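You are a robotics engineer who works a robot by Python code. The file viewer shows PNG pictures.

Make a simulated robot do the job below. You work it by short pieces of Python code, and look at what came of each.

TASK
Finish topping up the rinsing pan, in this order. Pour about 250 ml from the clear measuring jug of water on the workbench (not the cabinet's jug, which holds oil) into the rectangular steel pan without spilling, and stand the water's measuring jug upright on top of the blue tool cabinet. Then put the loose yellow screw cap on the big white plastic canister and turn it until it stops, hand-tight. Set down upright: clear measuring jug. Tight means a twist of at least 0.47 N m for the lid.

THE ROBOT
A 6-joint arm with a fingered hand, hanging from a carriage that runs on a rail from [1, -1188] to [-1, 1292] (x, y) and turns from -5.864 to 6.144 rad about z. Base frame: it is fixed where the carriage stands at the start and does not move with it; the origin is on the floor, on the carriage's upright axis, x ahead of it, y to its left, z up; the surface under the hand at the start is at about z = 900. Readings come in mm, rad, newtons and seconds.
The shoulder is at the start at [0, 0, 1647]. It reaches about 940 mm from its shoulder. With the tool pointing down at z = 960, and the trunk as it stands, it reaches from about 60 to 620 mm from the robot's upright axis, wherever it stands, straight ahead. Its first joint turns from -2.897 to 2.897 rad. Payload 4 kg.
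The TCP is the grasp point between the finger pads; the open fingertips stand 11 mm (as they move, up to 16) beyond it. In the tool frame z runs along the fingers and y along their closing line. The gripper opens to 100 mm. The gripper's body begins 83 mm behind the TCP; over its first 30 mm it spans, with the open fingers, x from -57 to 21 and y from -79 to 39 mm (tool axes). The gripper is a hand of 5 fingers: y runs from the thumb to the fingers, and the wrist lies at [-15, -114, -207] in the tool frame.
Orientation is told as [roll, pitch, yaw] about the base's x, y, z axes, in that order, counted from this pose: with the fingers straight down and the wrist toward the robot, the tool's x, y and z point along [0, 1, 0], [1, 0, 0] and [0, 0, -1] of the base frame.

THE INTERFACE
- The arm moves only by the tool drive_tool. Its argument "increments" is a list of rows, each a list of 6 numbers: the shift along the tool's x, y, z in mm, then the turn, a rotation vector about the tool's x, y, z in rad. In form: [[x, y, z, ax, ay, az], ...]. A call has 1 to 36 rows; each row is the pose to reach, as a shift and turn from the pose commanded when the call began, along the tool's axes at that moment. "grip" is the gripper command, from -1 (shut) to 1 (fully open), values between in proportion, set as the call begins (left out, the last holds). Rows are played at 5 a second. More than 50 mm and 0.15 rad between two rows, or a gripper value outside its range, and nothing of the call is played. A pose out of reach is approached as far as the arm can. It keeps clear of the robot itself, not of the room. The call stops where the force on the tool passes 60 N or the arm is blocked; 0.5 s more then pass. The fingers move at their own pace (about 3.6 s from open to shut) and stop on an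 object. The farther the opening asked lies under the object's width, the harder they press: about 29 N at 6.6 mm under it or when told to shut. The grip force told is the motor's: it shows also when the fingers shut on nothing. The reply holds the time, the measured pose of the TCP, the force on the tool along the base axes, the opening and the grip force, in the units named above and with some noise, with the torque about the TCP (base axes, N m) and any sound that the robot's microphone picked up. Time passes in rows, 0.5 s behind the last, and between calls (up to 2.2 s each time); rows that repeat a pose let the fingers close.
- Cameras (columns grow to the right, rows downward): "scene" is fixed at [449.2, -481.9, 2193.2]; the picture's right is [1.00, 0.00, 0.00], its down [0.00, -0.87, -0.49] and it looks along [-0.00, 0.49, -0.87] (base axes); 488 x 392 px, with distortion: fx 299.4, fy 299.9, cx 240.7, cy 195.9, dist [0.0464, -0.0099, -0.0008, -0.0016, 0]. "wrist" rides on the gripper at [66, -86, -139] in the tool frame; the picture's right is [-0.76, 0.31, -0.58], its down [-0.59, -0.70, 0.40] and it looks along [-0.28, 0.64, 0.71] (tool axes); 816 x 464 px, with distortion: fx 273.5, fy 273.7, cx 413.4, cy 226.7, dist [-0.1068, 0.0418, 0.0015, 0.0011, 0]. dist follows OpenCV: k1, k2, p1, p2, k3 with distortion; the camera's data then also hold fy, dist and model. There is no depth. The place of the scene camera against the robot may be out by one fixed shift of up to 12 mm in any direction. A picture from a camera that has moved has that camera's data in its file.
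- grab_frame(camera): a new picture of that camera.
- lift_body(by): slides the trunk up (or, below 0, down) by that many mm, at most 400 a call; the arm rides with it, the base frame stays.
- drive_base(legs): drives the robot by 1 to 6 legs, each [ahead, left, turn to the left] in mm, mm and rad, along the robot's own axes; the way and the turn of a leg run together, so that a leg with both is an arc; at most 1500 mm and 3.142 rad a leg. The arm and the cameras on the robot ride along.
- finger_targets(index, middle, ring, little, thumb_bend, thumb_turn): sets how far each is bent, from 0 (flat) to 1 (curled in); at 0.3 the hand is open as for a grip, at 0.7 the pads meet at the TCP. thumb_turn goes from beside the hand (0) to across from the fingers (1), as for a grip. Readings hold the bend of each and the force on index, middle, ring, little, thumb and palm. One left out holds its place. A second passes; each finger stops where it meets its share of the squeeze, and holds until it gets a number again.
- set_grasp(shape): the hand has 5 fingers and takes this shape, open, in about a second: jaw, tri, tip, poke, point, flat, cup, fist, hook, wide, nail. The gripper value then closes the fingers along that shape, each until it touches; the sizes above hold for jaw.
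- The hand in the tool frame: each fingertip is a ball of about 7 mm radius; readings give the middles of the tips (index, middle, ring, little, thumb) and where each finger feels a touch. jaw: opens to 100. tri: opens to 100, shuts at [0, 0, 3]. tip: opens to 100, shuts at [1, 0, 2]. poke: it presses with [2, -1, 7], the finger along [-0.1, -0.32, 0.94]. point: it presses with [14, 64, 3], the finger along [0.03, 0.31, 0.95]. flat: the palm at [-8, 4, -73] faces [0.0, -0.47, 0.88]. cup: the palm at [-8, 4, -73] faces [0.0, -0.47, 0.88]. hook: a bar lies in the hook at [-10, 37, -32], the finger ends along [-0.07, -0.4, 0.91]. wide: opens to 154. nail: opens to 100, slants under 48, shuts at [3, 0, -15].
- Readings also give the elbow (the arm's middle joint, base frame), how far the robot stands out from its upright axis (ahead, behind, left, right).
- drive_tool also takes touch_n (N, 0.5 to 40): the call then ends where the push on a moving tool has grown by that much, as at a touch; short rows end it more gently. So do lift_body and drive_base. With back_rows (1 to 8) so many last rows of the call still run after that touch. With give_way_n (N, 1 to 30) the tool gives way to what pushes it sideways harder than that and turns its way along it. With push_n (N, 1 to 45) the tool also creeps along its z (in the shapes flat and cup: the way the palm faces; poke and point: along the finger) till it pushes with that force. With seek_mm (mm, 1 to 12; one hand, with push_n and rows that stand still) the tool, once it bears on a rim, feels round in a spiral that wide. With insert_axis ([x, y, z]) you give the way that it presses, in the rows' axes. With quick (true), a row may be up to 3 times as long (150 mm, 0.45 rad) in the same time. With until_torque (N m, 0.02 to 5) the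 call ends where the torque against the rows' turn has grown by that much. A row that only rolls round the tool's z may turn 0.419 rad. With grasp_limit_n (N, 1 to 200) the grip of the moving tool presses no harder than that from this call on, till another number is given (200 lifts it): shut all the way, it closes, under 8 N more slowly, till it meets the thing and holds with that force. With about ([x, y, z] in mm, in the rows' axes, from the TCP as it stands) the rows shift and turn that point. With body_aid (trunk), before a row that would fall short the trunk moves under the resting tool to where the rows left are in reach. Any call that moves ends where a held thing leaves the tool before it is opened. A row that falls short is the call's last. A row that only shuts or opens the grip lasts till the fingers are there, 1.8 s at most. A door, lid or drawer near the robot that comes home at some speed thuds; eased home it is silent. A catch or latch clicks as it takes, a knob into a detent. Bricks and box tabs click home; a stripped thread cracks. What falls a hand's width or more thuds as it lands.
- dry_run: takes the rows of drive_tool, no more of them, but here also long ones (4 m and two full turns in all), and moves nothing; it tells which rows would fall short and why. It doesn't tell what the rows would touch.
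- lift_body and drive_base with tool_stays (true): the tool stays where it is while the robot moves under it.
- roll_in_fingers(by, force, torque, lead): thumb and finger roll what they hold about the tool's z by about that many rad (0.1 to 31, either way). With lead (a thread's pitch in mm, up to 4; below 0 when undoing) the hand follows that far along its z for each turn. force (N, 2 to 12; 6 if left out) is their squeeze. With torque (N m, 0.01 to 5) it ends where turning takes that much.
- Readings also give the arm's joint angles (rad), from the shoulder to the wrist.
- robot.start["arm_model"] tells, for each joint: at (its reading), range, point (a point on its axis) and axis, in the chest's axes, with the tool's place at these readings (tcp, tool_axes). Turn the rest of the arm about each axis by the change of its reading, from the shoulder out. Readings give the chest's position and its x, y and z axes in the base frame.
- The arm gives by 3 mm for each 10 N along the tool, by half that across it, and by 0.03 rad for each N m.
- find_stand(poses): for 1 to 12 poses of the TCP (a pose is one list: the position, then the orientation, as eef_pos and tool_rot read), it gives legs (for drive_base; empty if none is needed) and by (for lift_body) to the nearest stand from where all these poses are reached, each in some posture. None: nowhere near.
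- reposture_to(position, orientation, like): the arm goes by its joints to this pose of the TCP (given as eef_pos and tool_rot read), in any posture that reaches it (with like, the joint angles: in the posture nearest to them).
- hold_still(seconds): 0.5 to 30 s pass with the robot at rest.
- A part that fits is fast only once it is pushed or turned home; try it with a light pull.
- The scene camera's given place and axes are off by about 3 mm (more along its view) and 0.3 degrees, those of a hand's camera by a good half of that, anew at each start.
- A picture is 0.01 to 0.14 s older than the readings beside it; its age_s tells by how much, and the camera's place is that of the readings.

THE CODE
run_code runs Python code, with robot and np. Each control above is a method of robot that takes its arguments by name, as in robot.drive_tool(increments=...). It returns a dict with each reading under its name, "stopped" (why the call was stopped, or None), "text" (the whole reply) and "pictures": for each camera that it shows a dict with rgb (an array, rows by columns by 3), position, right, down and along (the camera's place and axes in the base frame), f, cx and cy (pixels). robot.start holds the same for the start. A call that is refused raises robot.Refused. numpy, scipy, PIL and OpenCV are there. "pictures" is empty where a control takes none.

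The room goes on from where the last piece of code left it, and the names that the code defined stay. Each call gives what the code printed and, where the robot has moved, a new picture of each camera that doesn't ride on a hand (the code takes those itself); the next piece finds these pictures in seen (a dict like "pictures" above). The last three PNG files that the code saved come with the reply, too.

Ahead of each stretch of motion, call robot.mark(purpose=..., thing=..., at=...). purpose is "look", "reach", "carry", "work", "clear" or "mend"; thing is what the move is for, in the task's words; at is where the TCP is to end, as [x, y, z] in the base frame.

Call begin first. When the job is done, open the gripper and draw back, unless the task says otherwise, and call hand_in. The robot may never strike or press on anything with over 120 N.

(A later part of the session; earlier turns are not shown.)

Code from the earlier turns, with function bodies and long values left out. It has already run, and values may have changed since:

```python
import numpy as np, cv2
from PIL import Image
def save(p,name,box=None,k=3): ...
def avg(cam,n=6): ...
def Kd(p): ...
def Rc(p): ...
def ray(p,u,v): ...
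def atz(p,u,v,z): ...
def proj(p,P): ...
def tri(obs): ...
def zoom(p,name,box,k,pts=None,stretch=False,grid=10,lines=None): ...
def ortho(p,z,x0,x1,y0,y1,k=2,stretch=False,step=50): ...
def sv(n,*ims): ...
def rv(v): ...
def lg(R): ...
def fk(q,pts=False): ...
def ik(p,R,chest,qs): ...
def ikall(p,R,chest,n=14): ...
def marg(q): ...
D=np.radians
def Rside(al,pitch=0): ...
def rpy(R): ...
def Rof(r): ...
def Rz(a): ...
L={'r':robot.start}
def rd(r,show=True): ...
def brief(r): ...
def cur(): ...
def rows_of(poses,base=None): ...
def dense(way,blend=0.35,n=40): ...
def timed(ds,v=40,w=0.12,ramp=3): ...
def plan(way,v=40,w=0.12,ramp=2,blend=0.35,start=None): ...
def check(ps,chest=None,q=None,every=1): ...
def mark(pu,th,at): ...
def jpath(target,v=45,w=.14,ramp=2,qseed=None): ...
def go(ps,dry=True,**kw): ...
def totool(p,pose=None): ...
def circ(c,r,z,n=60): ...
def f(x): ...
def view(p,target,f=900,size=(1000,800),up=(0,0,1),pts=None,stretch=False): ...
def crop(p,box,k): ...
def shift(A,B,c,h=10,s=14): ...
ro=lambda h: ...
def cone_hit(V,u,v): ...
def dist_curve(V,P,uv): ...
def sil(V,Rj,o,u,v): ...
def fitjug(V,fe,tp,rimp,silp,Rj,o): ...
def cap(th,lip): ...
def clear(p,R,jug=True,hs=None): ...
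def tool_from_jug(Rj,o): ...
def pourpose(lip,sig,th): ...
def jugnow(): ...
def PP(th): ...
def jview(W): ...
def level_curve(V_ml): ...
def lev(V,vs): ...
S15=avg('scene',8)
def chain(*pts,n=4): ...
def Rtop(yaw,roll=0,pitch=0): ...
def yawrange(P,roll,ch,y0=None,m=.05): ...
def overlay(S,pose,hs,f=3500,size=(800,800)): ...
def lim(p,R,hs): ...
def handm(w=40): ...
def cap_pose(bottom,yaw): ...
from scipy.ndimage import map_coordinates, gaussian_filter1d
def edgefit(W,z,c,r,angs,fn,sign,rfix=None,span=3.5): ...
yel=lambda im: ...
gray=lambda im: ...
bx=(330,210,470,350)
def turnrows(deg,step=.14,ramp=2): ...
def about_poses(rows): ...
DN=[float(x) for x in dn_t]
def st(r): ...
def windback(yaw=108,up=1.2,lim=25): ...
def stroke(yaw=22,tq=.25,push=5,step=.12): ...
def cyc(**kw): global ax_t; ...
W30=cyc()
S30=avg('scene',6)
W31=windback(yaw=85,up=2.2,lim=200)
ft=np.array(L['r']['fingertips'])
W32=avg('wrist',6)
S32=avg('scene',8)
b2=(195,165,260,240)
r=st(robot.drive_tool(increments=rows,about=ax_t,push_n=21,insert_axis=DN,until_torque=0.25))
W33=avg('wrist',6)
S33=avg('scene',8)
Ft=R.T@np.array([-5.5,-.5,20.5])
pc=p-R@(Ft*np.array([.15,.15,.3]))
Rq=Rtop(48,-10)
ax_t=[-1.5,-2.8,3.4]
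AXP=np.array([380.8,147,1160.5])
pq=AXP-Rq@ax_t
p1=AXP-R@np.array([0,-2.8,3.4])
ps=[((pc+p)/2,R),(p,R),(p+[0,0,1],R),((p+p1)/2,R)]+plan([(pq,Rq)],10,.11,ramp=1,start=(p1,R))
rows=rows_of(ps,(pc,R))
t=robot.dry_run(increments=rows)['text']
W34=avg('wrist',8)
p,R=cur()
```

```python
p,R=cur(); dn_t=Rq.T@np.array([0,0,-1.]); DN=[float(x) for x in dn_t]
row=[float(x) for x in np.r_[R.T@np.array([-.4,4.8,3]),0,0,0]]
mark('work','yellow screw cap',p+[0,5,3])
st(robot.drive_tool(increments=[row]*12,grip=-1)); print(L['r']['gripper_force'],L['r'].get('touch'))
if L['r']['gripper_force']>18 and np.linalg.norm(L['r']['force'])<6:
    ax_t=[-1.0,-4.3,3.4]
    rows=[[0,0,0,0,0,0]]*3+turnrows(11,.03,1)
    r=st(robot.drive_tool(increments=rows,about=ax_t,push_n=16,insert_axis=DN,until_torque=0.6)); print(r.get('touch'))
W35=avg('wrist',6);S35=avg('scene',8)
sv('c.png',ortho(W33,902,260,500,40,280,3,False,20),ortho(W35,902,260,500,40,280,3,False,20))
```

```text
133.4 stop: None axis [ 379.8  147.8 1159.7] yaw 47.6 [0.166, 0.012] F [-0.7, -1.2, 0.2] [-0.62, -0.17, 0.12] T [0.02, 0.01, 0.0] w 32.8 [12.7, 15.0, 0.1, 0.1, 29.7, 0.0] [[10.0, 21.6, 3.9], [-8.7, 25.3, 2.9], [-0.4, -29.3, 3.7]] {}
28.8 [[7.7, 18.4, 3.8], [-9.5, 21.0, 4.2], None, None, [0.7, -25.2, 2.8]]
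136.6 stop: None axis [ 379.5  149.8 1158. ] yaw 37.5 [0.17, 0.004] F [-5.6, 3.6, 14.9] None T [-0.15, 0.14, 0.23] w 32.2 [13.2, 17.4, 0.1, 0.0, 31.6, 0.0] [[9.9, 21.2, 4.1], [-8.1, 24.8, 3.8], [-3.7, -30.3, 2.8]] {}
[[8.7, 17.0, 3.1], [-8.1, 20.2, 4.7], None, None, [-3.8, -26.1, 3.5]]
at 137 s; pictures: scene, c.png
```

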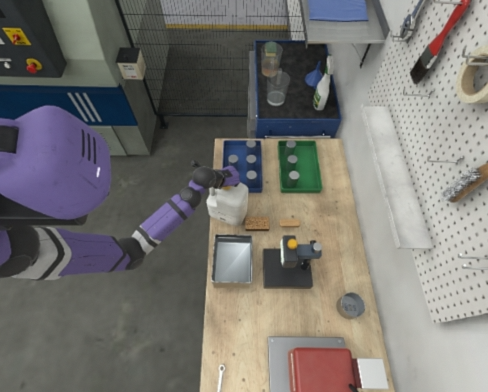

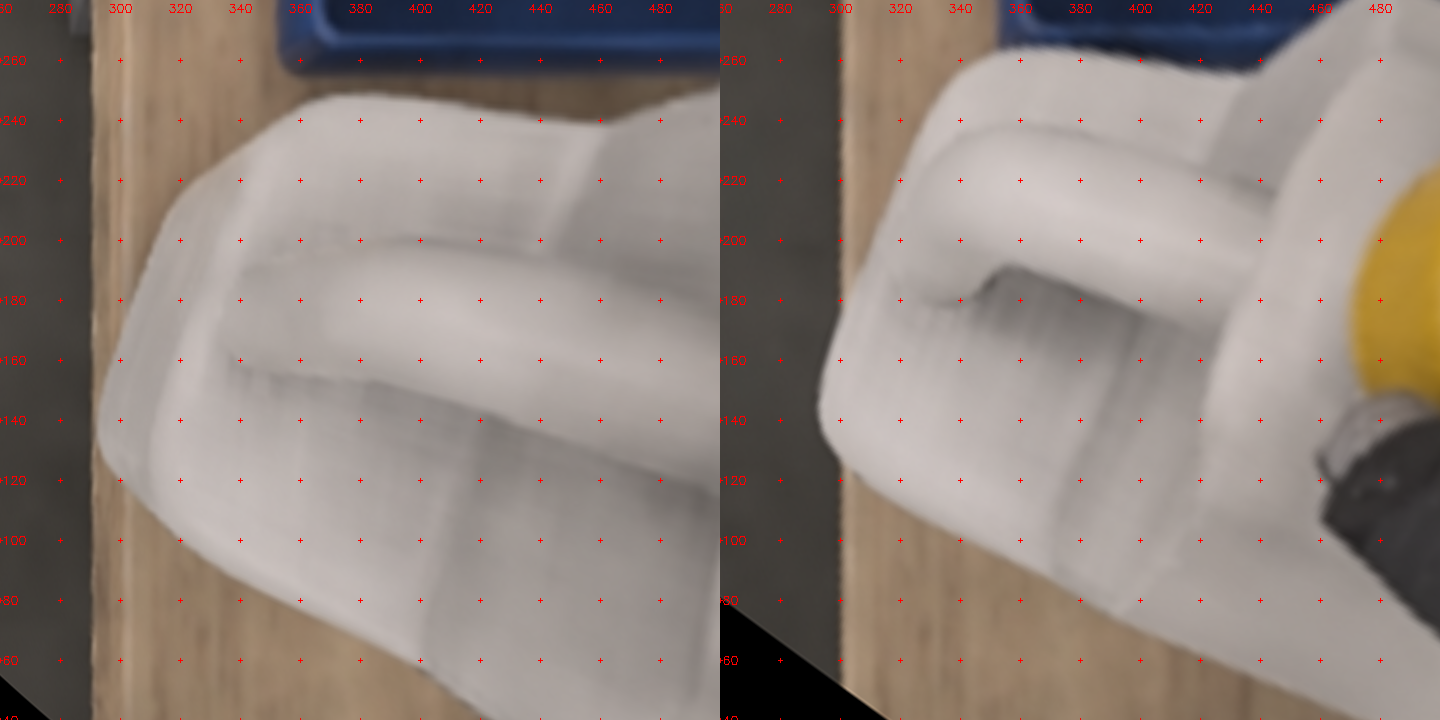

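```python
def canang(S,a0):
    im=np.asarray(S['rgb'],float); im=im[...,0]-im[...,2]; P=[];u=np.array([np.cos(a0),np.sin(a0),0]);n=np.array([np.sin(a0),-np.cos(a0),0])
    for s in np.linspace(-55,50,22):
        t=np.linspace(42,75,100);X=np.array([382,148,901.])+s*u+t[:,None]*n;uv=proj(S,X)
        gq=gaussian_filter1d(map_coordinates(im,[uv[:,1],uv[:,0]],order=3),8,order=1);P.append((s,t[np.argmax(gq)]))
    k,b=np.polyfit(*np.array(P).T,1);return round(np.degrees(a0-np.arctan(k)),1),round(b,1)
print(canang(S15,0),canang(S30,0),canang(S32,D(-18)),canang(S33,D(-18)),canang(S35,D(-18)))
sv('a.png',crop(S32,b2,8),crop(S33,b2,8),crop(S35,b2,8))
sv('b.png',ortho(W34,1030,280,440,70,230,5,False,20),ortho(W35,1030,280,440,70,230,5,False,20))
sv('c.png',crop(W34,bx,6),crop(W35,bx,6))
```

```text
(np.float64(-1.0), np.float64(57.2)) (np.float64(-0.8), np.float64(58.0)) (np.float64(-19.8), np.float64(56.8)) (np.float64(-20.2), np.float64(55.7)) (np.float64(-22.5), np.float64(53.7))
at 137 s; pictures: a.png, b.png, c.png
```

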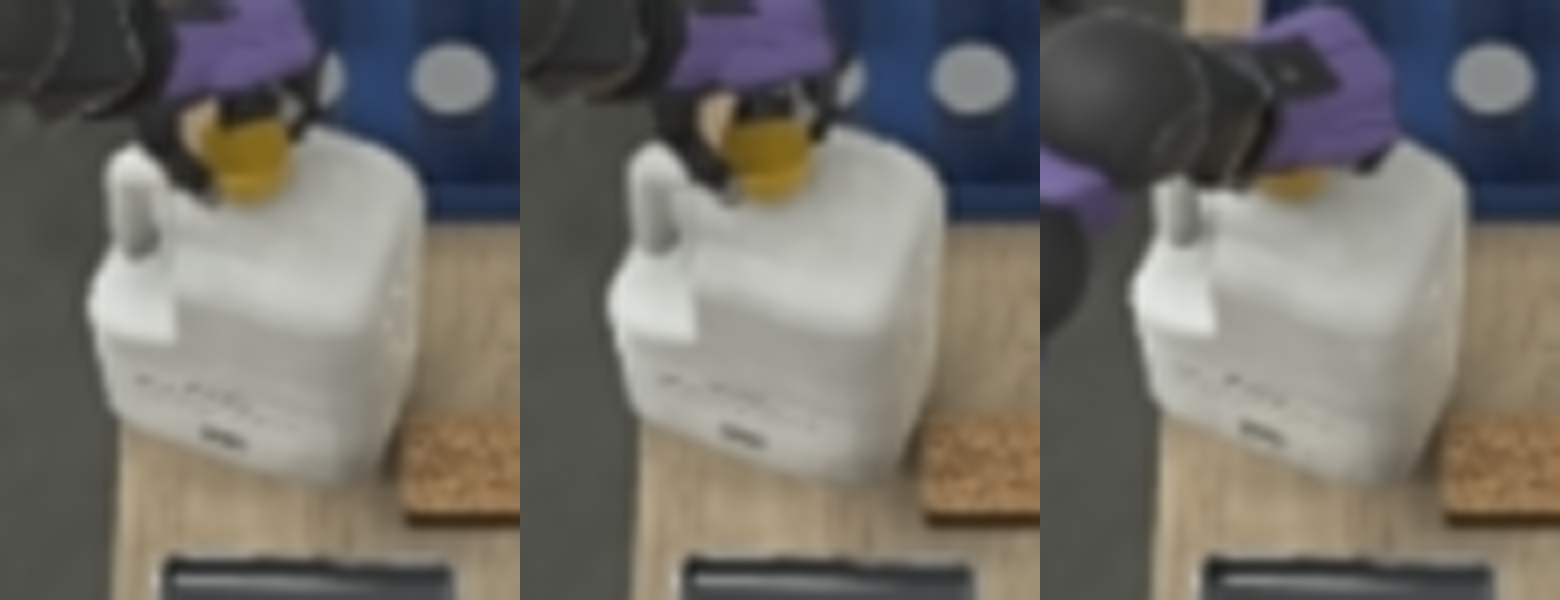

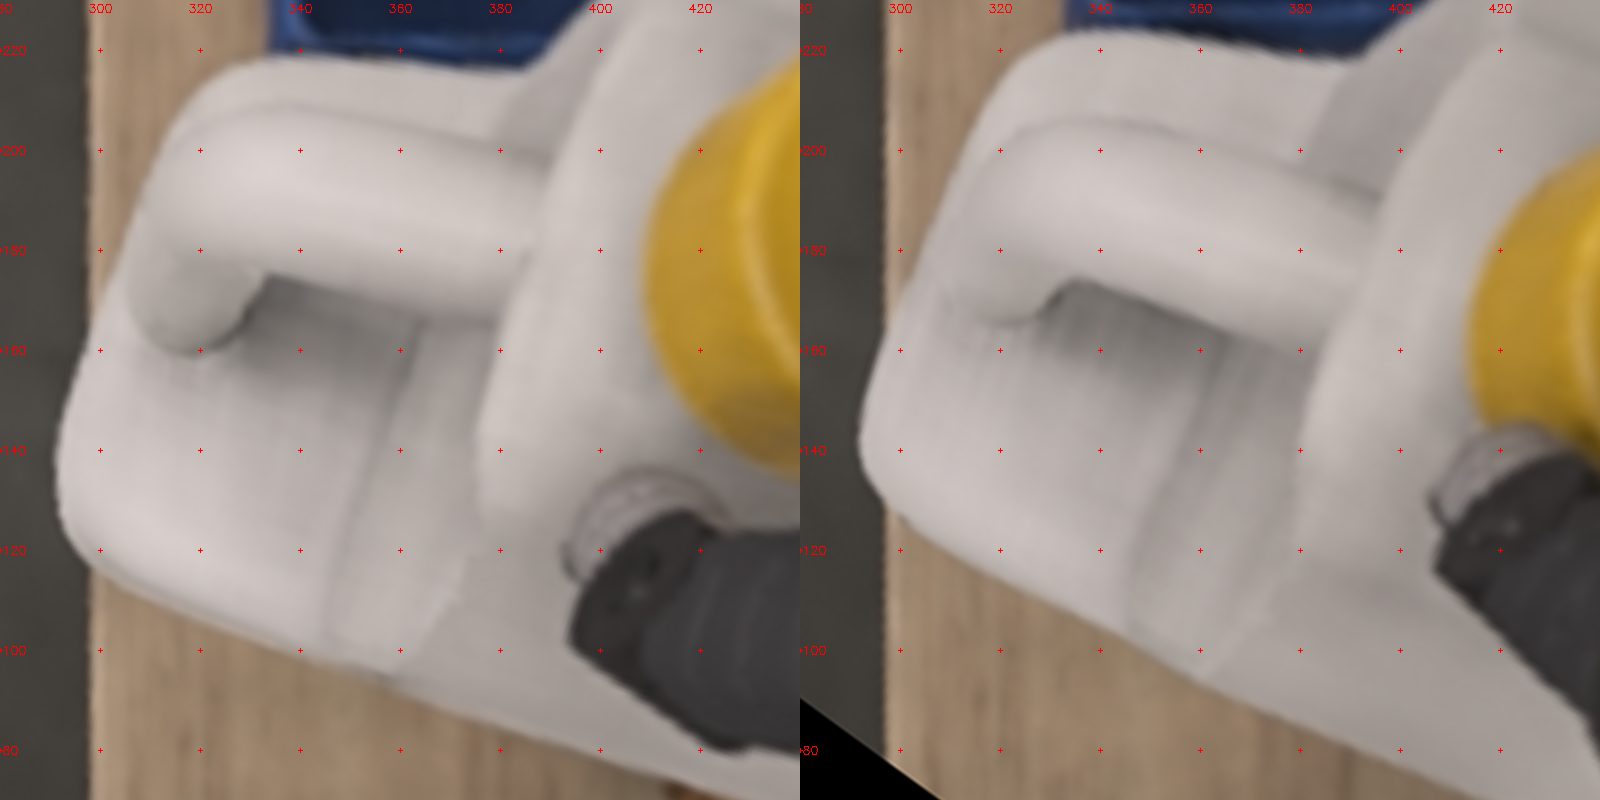

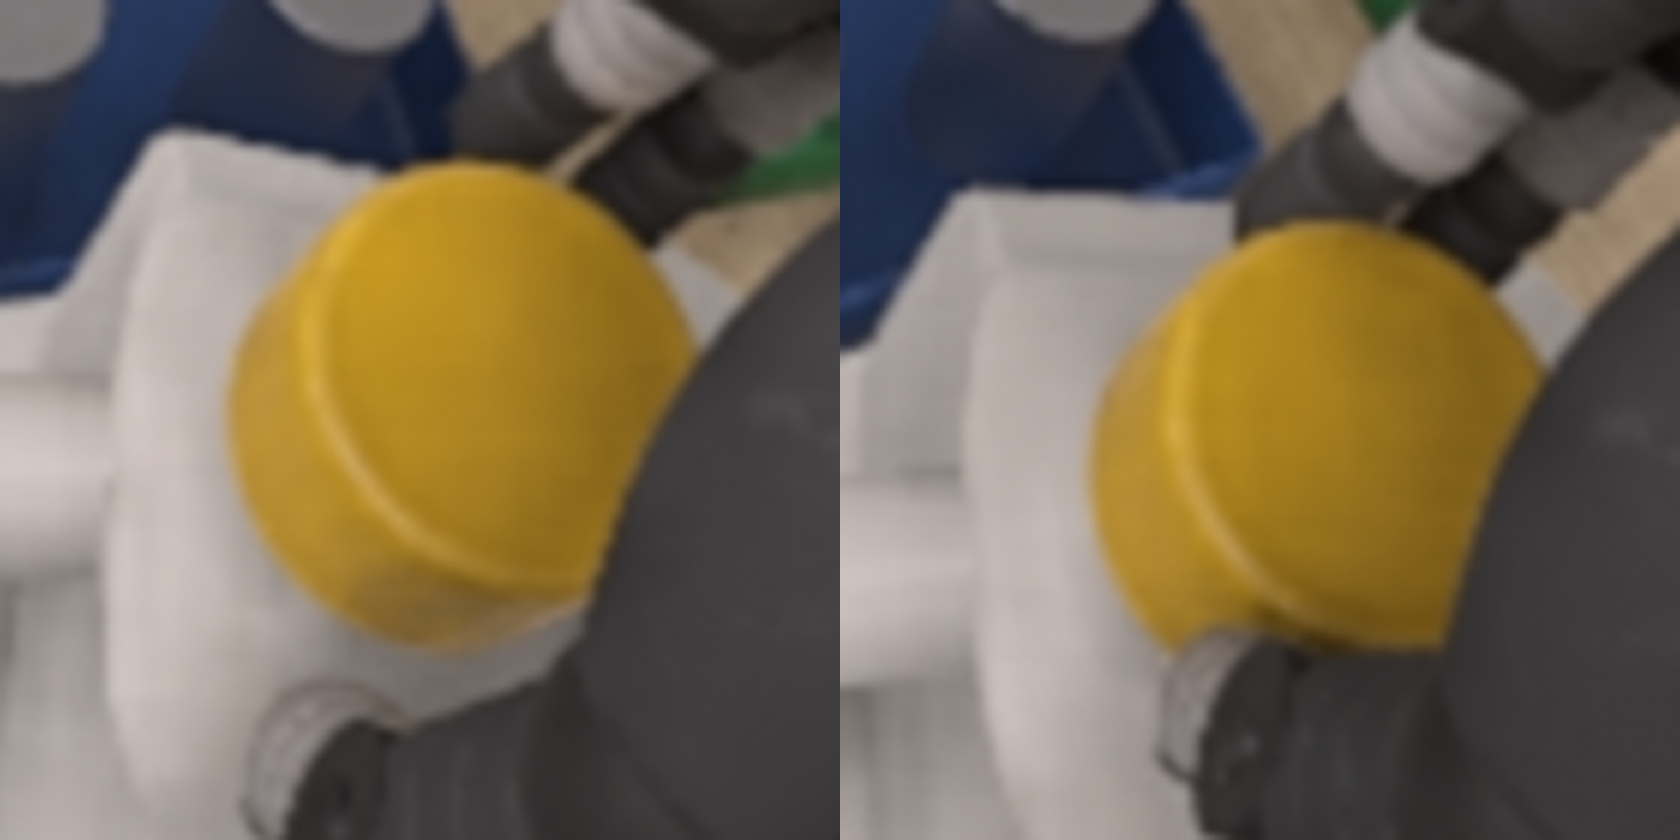

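```python
def step(shift,deg,push=17,hold=3,tq=None):
    p,R=cur(); s=R.T@np.r_[shift,0]; n=max(2,int(np.ceil(abs(deg)/1.6)))
    rows=[[float(x) for x in np.r_[s,dn_t*D(deg)]*(i+1)/n] for i in range(n)]; rows+=[rows[-1]]*hold
    kw=dict(until_torque=tq) if tq else {}
    r=st(robot.drive_tool(increments=rows,about=ax_t,push_n=push,insert_axis=DN,**kw))
    S=avg('scene',5); print('  canister',canang(S,D(-22)),r.get('touch')); return r
r=step([-2.3,1.5],0)
```

```text
137.8 stop: None axis [ 378.5  151.5 1158.8] yaw 37.2 [0.17, 0.004] F [-2.5, -0.3, 15.8] [-3.17, -0.95, 17.08] T [-0.17, 0.12, 0.18] w 32.2 [12.3, 17.6, 0.0, 0.0, 31.4, 0.0] [[10.4, 21.0, 3.4], [-8.1, 24.8, 3.8], [-4.7, -30.2, 2.2]] {}
  canister (np.float64(-23.5), np.float64(53.4)) [[8.3, 16.6, 3.2], [-7.3, 21.4, 3.8], None, None, [-4.7, -25.8, 1.6]]
at 138 s; pictures: scene
```

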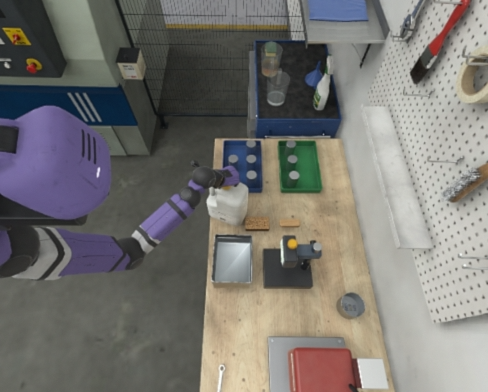

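```python
r=st(robot.hold_still(seconds=2)); print(r['bend'],r['gripper_force'],canang(avg('scene',8),D(-22)))
W36=avg('wrist',8)
b3=(340,190,520,390); sv('a.png',crop(W30,b3,4),crop(W32,b3,4)); sv('b.png',crop(W33,b3,4),crop(W36,b3,4))
sv('c.png',ortho(W35,1030,280,440,70,230,5,False,20),ortho(W36,1030,280,440,70,230,5,False,20))
```

```text
139.8 stop: None axis [ 378.6  151.5 1158.8] yaw 37.2 [0.17, 0.002] F [-2.1, -0.7, 15.9] [-2.18, 0.13, 16.1] T [-0.2, 0.14, 0.14] w 32.2 [12.4, 17.7, 0.0, 0.1, 31.3, 0.1] [[10.4, 21.0, 3.4], [-8.1, 24.8, 3.8], [-4.7, -30.2, 2.2]] {}
[0.6, 0.55, 1.0, 1.0, 0.58, 1.0] 28.7 (np.float64(-23.0), np.float64(53.6))
at 140 s; pictures: scene, a.png, b.png, c.png
```

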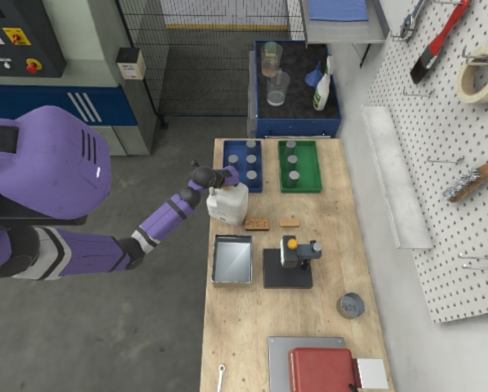

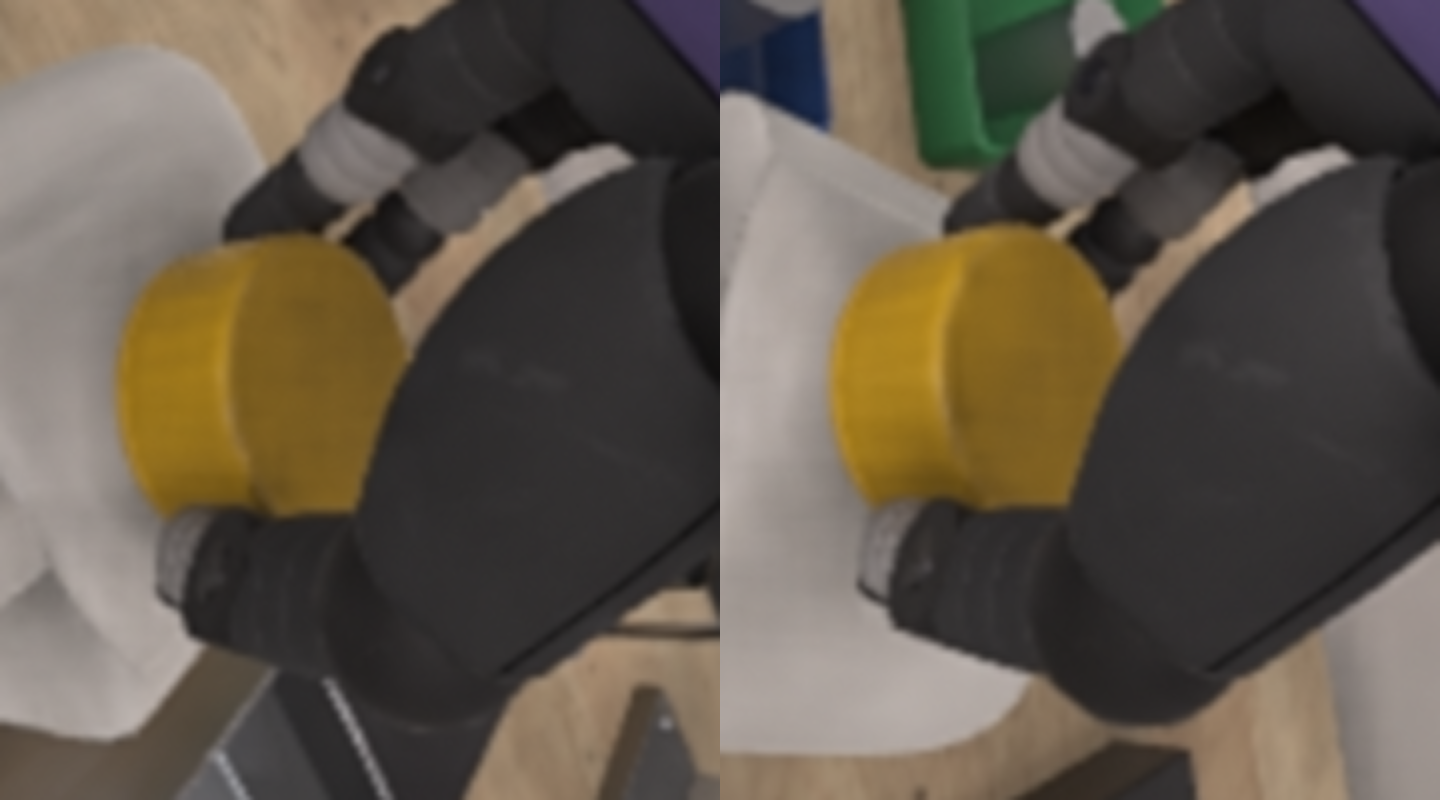

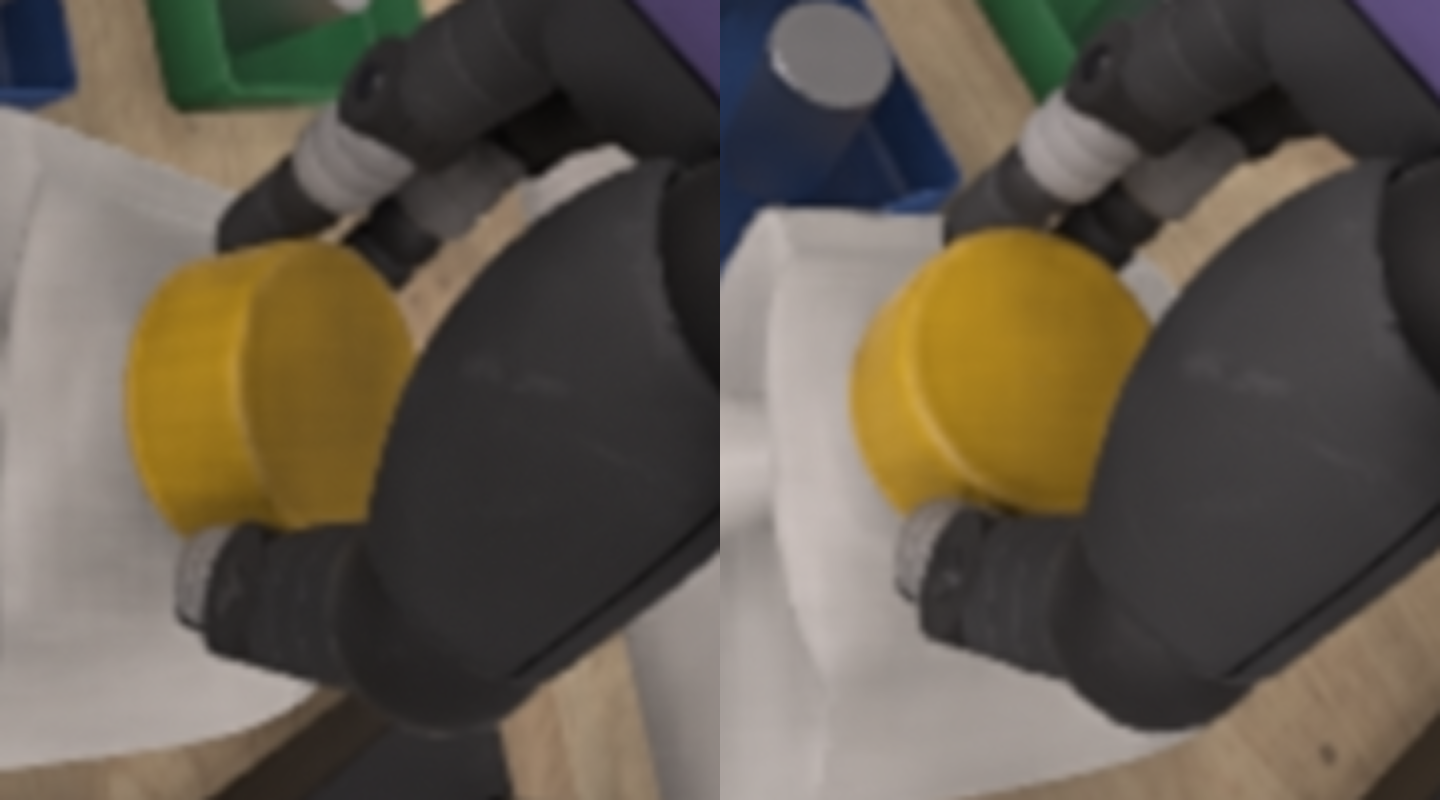

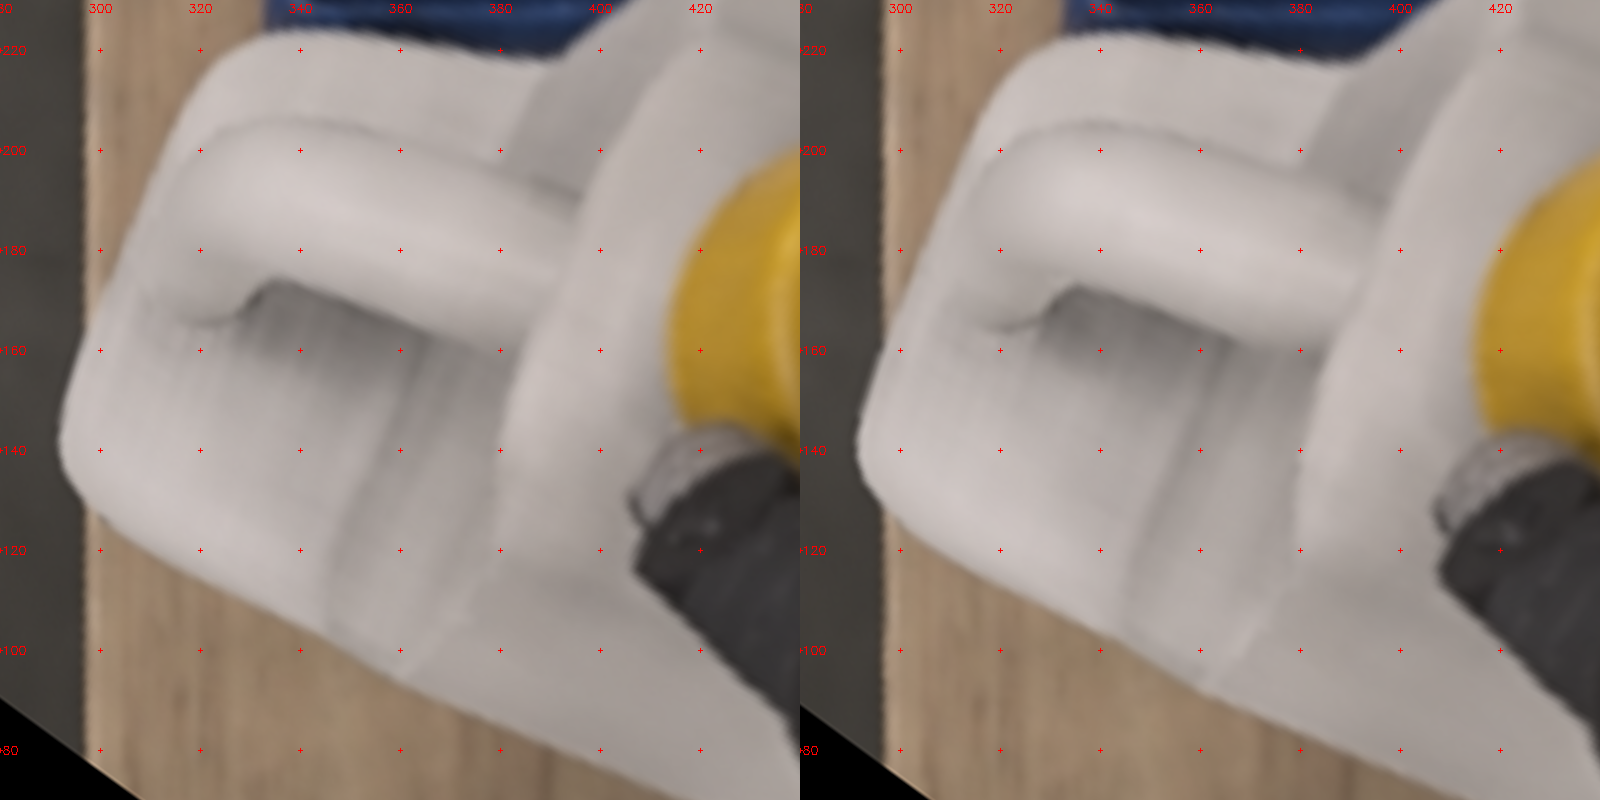

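```python
xh=lambda:np.array([-np.sin(L['r']['tool_rot'][2]),np.cos(L['r']['tool_rot'][2])])
r=step(xh()*1.6+[-0.7,0],6,push=16,hold=2,tq=0.5)
```

```text
141.4 stop: None axis [ 377.7  152.4 1158.6] yaw 31.3 [0.169, 0.005] F [-0.6, -0.5, 16.6] [-0.91, -0.22, 15.94] T [-0.19, 0.11, 0.33] w 32.6 [14.3, 18.5, 0.0, 0.0, 32.6, 0.0] [[10.2, 19.6, 2.5], [-7.0, 25.8, 4.5], [-9.2, -29.0, 1.8]] {}
  canister (np.float64(-23.1), np.float64(53.4)) [[8.2, 16.6, 2.3], [-7.9, 22.7, 4.4], None, None, [-7.5, -25.6, 1.9]]
at 141 s; pictures: scene
```

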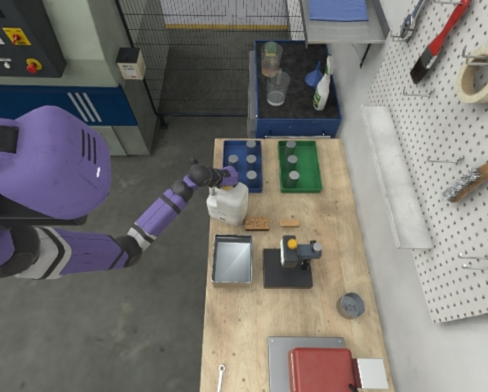

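```python
def nxt(deg,push=17):
    F=np.array(L['r']['mean force'][:2]); return step(xh()*0.26*deg+F*0.35,deg,push=push,hold=2,tq=0.5)
r=nxt(6)
a=canang(avg('scene',6),D(-23))[0]
if a>-25.5 and .40<r['torque'][2]<.58 and np.linalg.norm(r['mean force'][:2])<3.5: r=nxt(4,18)
W37=avg('wrist',8); sv('b.png',crop(W36,b3,4),crop(W37,b3,4))
```

```text
143.2 stop: None axis [ 377.   153.8 1158.6] yaw 25.3 [0.173, 0.004] F [-1.5, 0.0, 16.3] [-1.02, 0.26, 18.14] T [-0.16, 0.06, 0.32] w 32.6 [13.8, 17.4, 0.1, 0.0, 32.7, 0.0] [[10.2, 19.6, 2.5], [-8.5, 27.0, 3.7], [-11.2, -28.3, 1.6]] {}
  canister (np.float64(-23.2), np.float64(53.5)) [[7.4, 17.0, 1.3], [-7.4, 22.5, 3.7], None, None, [-10.4, -24.0, 1.5]]
at 143 s; pictures: scene, b.png
```

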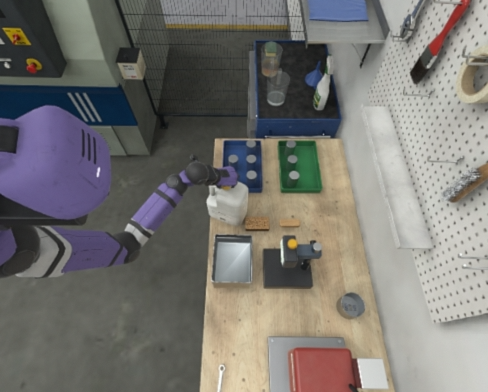

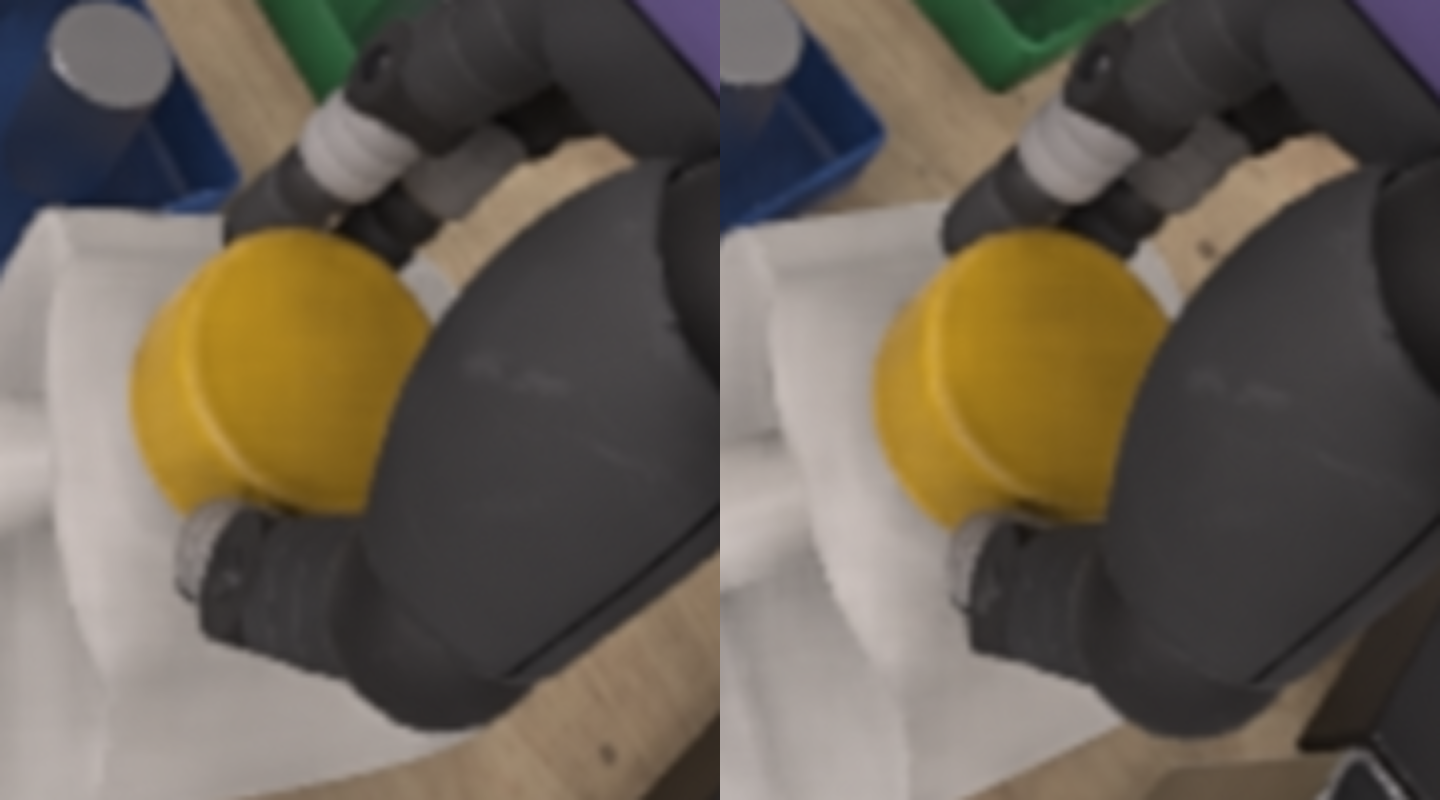

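```python
W37=avg('wrist',30)
from scipy.ndimage import gaussian_filter
def capc(W,z=1148):
    c=np.array([383,149.]);a=np.degrees(np.arctan2(*(W['position'][:2]-c)[::-1]))
    for _ in range(2): c=edgefit(W,z,c,23,np.arange(a-70,a+15,4),yel,-1,23.2)[0][:2]
    return c,a
outs=[];tops=[]
for nm,W in [('31',W31),('32',W32),('33',W33),('34',W34),('35',W35),('36',W36),('37',W37)]:
    c,a=capc(W);print(nm,c,a%360)
    A,Z=np.meshgrid(D(np.arange(90,290,.25)),np.arange(1170,1147,-.2));uv=proj(W,np.c_[c[0]+23*np.cos(A.ravel()),c[1]+23*np.sin(A.ravel()),Z.ravel()])
    G=np.log(np.asarray(W['rgb'])[...,:2].sum(2)+1);im=map_coordinates(G,[uv[:,1],uv[:,0]],order=3).reshape(A.shape)
    hp=lambda im,s,k:np.clip(128+(im-gaussian_filter(im,s))*k,0,255).astype(np.uint8)
    outs.append(hp(gaussian_filter(im,(6,0)),(0,20),4000))
    X,Y=np.meshgrid(np.arange(-25,25,.125),np.arange(25,-25,-.125));uv=proj(W,np.c_[c[0]+X.ravel(),c[1]+Y.ravel(),np.full(X.size,1170.5)])
    tops.append(hp(map_coordinates(G,[uv[:,1],uv[:,0]],order=3).reshape(X.shape),20,4000))
Image.fromarray(cv2.resize(np.vstack(outs),None,fx=1.6,fy=1.4)).save('a.png'); Image.fromarray(np.vstack([np.hstack(tops[:4]),np.hstack(tops[4:]+[tops[0]*0])])).save('b.png')
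```

```text
31 [383.16 149.33] 214.182166415159
32 [385.61 148.81] 179.95636270492398
33 [384.96 148.18] 172.25426352388428
34 [383.03 148.23] 202.61080346155686
35 [384.39 151.13] 187.68302551341682
36 [384.99 150.12] 187.9684185696447
37 [384.82 150.62] 174.58995696918348
at 143 s; pictures: a.png, b.png
```

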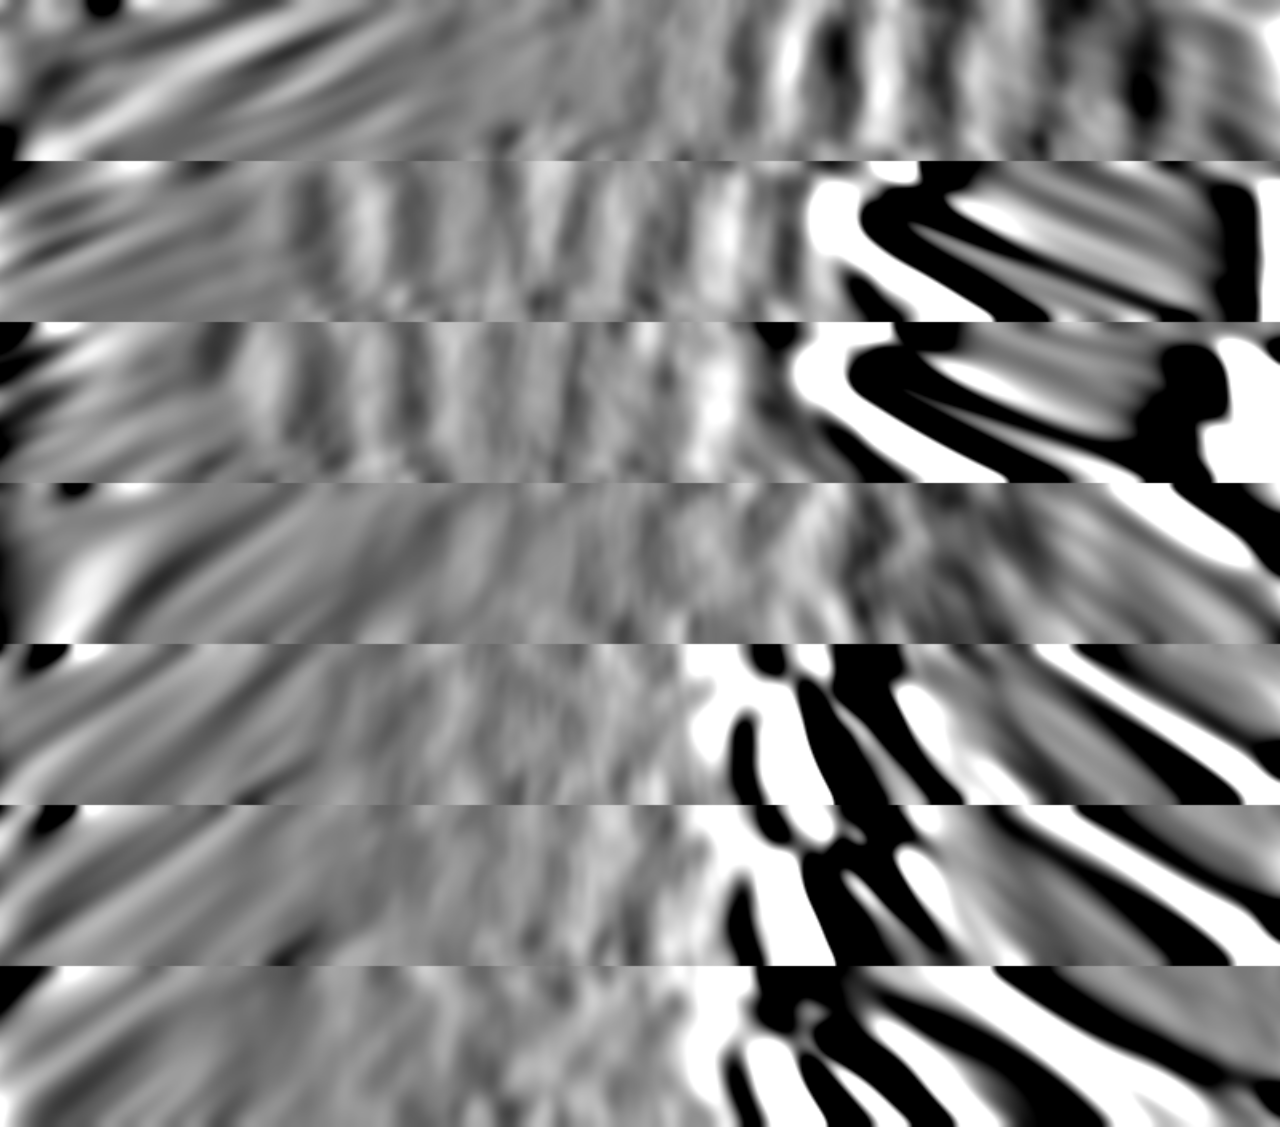

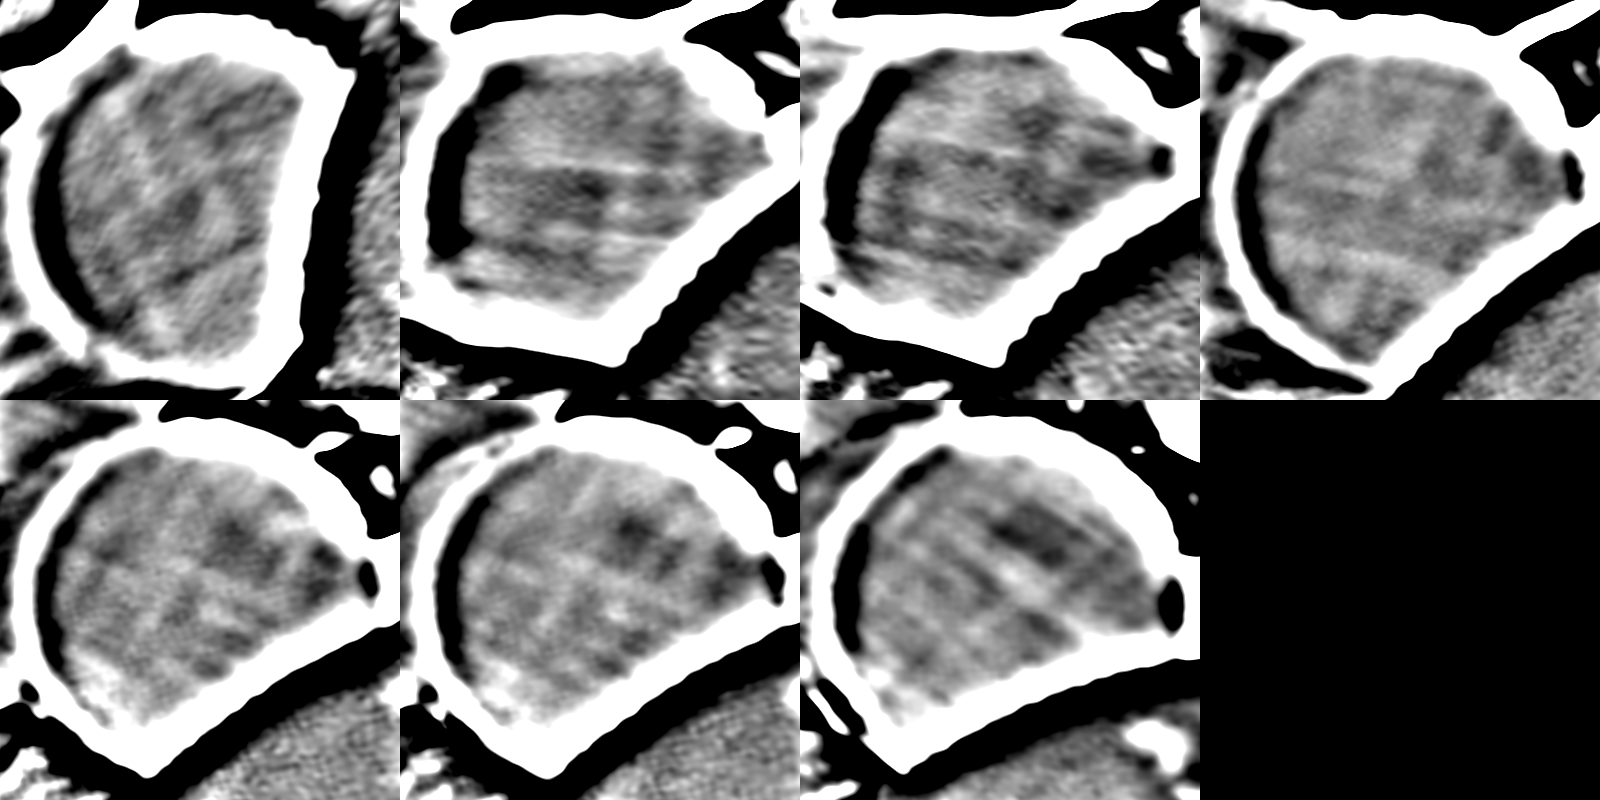

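```python
r=nxt(5,11)
W38=avg('wrist',8); sv('b.png',crop(W37,b3,4),crop(W38,b3,4))
```

```text
144.6 stop: None axis [ 376.3  153.6 1158.9] yaw 20.6 [0.167, 0.0] F [2.0, -0.4, 10.7] [1.8, 0.01, 11.27] T [-0.18, 0.12, 0.52] w 32.0 [14.8, 17.4, 0.0, 0.1, 31.6, 0.1] [[10.2, 19.6, 2.5], [-7.9, 27.7, 3.4], [-12.8, -26.7, 1.0]] {}
  canister (np.float64(-25.0), np.float64(54.8)) [[8.3, 17.3, 1.5], [-8.7, 23.6, 4.5], None, None, [-11.7, -23.1, 0.4]]
at 145 s; pictures: scene, b.png
```

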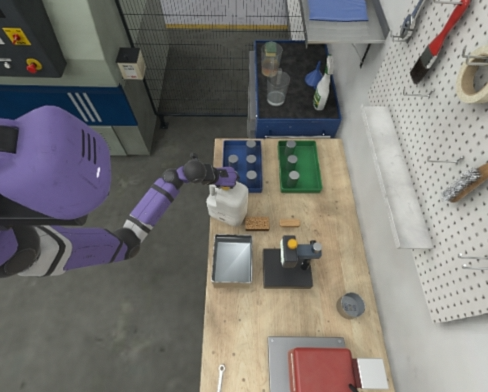

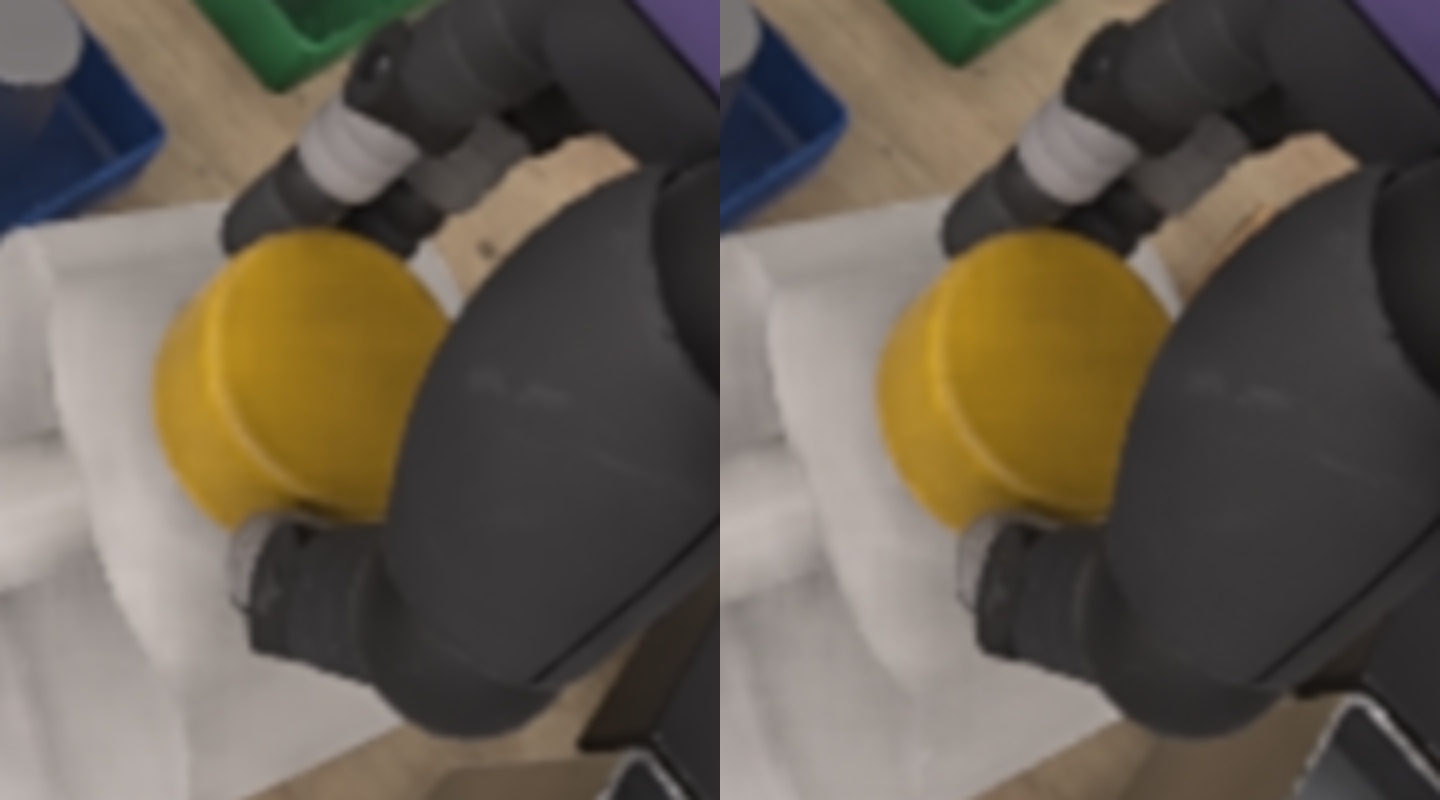

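```python
def nxt(deg,push):
    F=np.array(L['r']['mean force'][:2]); return step(xh()*0.22*deg+F*0.2,deg,push=push,hold=2,tq=0.5)
r=nxt(6,14.5)
W39=avg('wrist',8); sv('b.png',crop(W38,b3,4),crop(W39,b3,4))
```

```text
146.2 stop: None axis [ 375.   155.6 1157.7] yaw 14.8 [0.159, 0.003] F [1.0, -1.6, 14.4] [1.15, -1.31, 14.4] T [-0.16, 0.08, 0.65] w 31.4 [17.9, 17.7, 0.0, 0.0, 34.5, 0.1] [[10.2, 19.6, 2.5], [-7.9, 27.7, 3.4], [-14.7, -28.4, 0.9]] {}
  canister (np.float64(-27.1), np.float64(55.0)) [[6.0, 17.6, 1.4], [-6.7, 24.6, 4.3], None, None, [-11.7, -23.4, 0.7]]
at 146 s; pictures: scene, b.png
```

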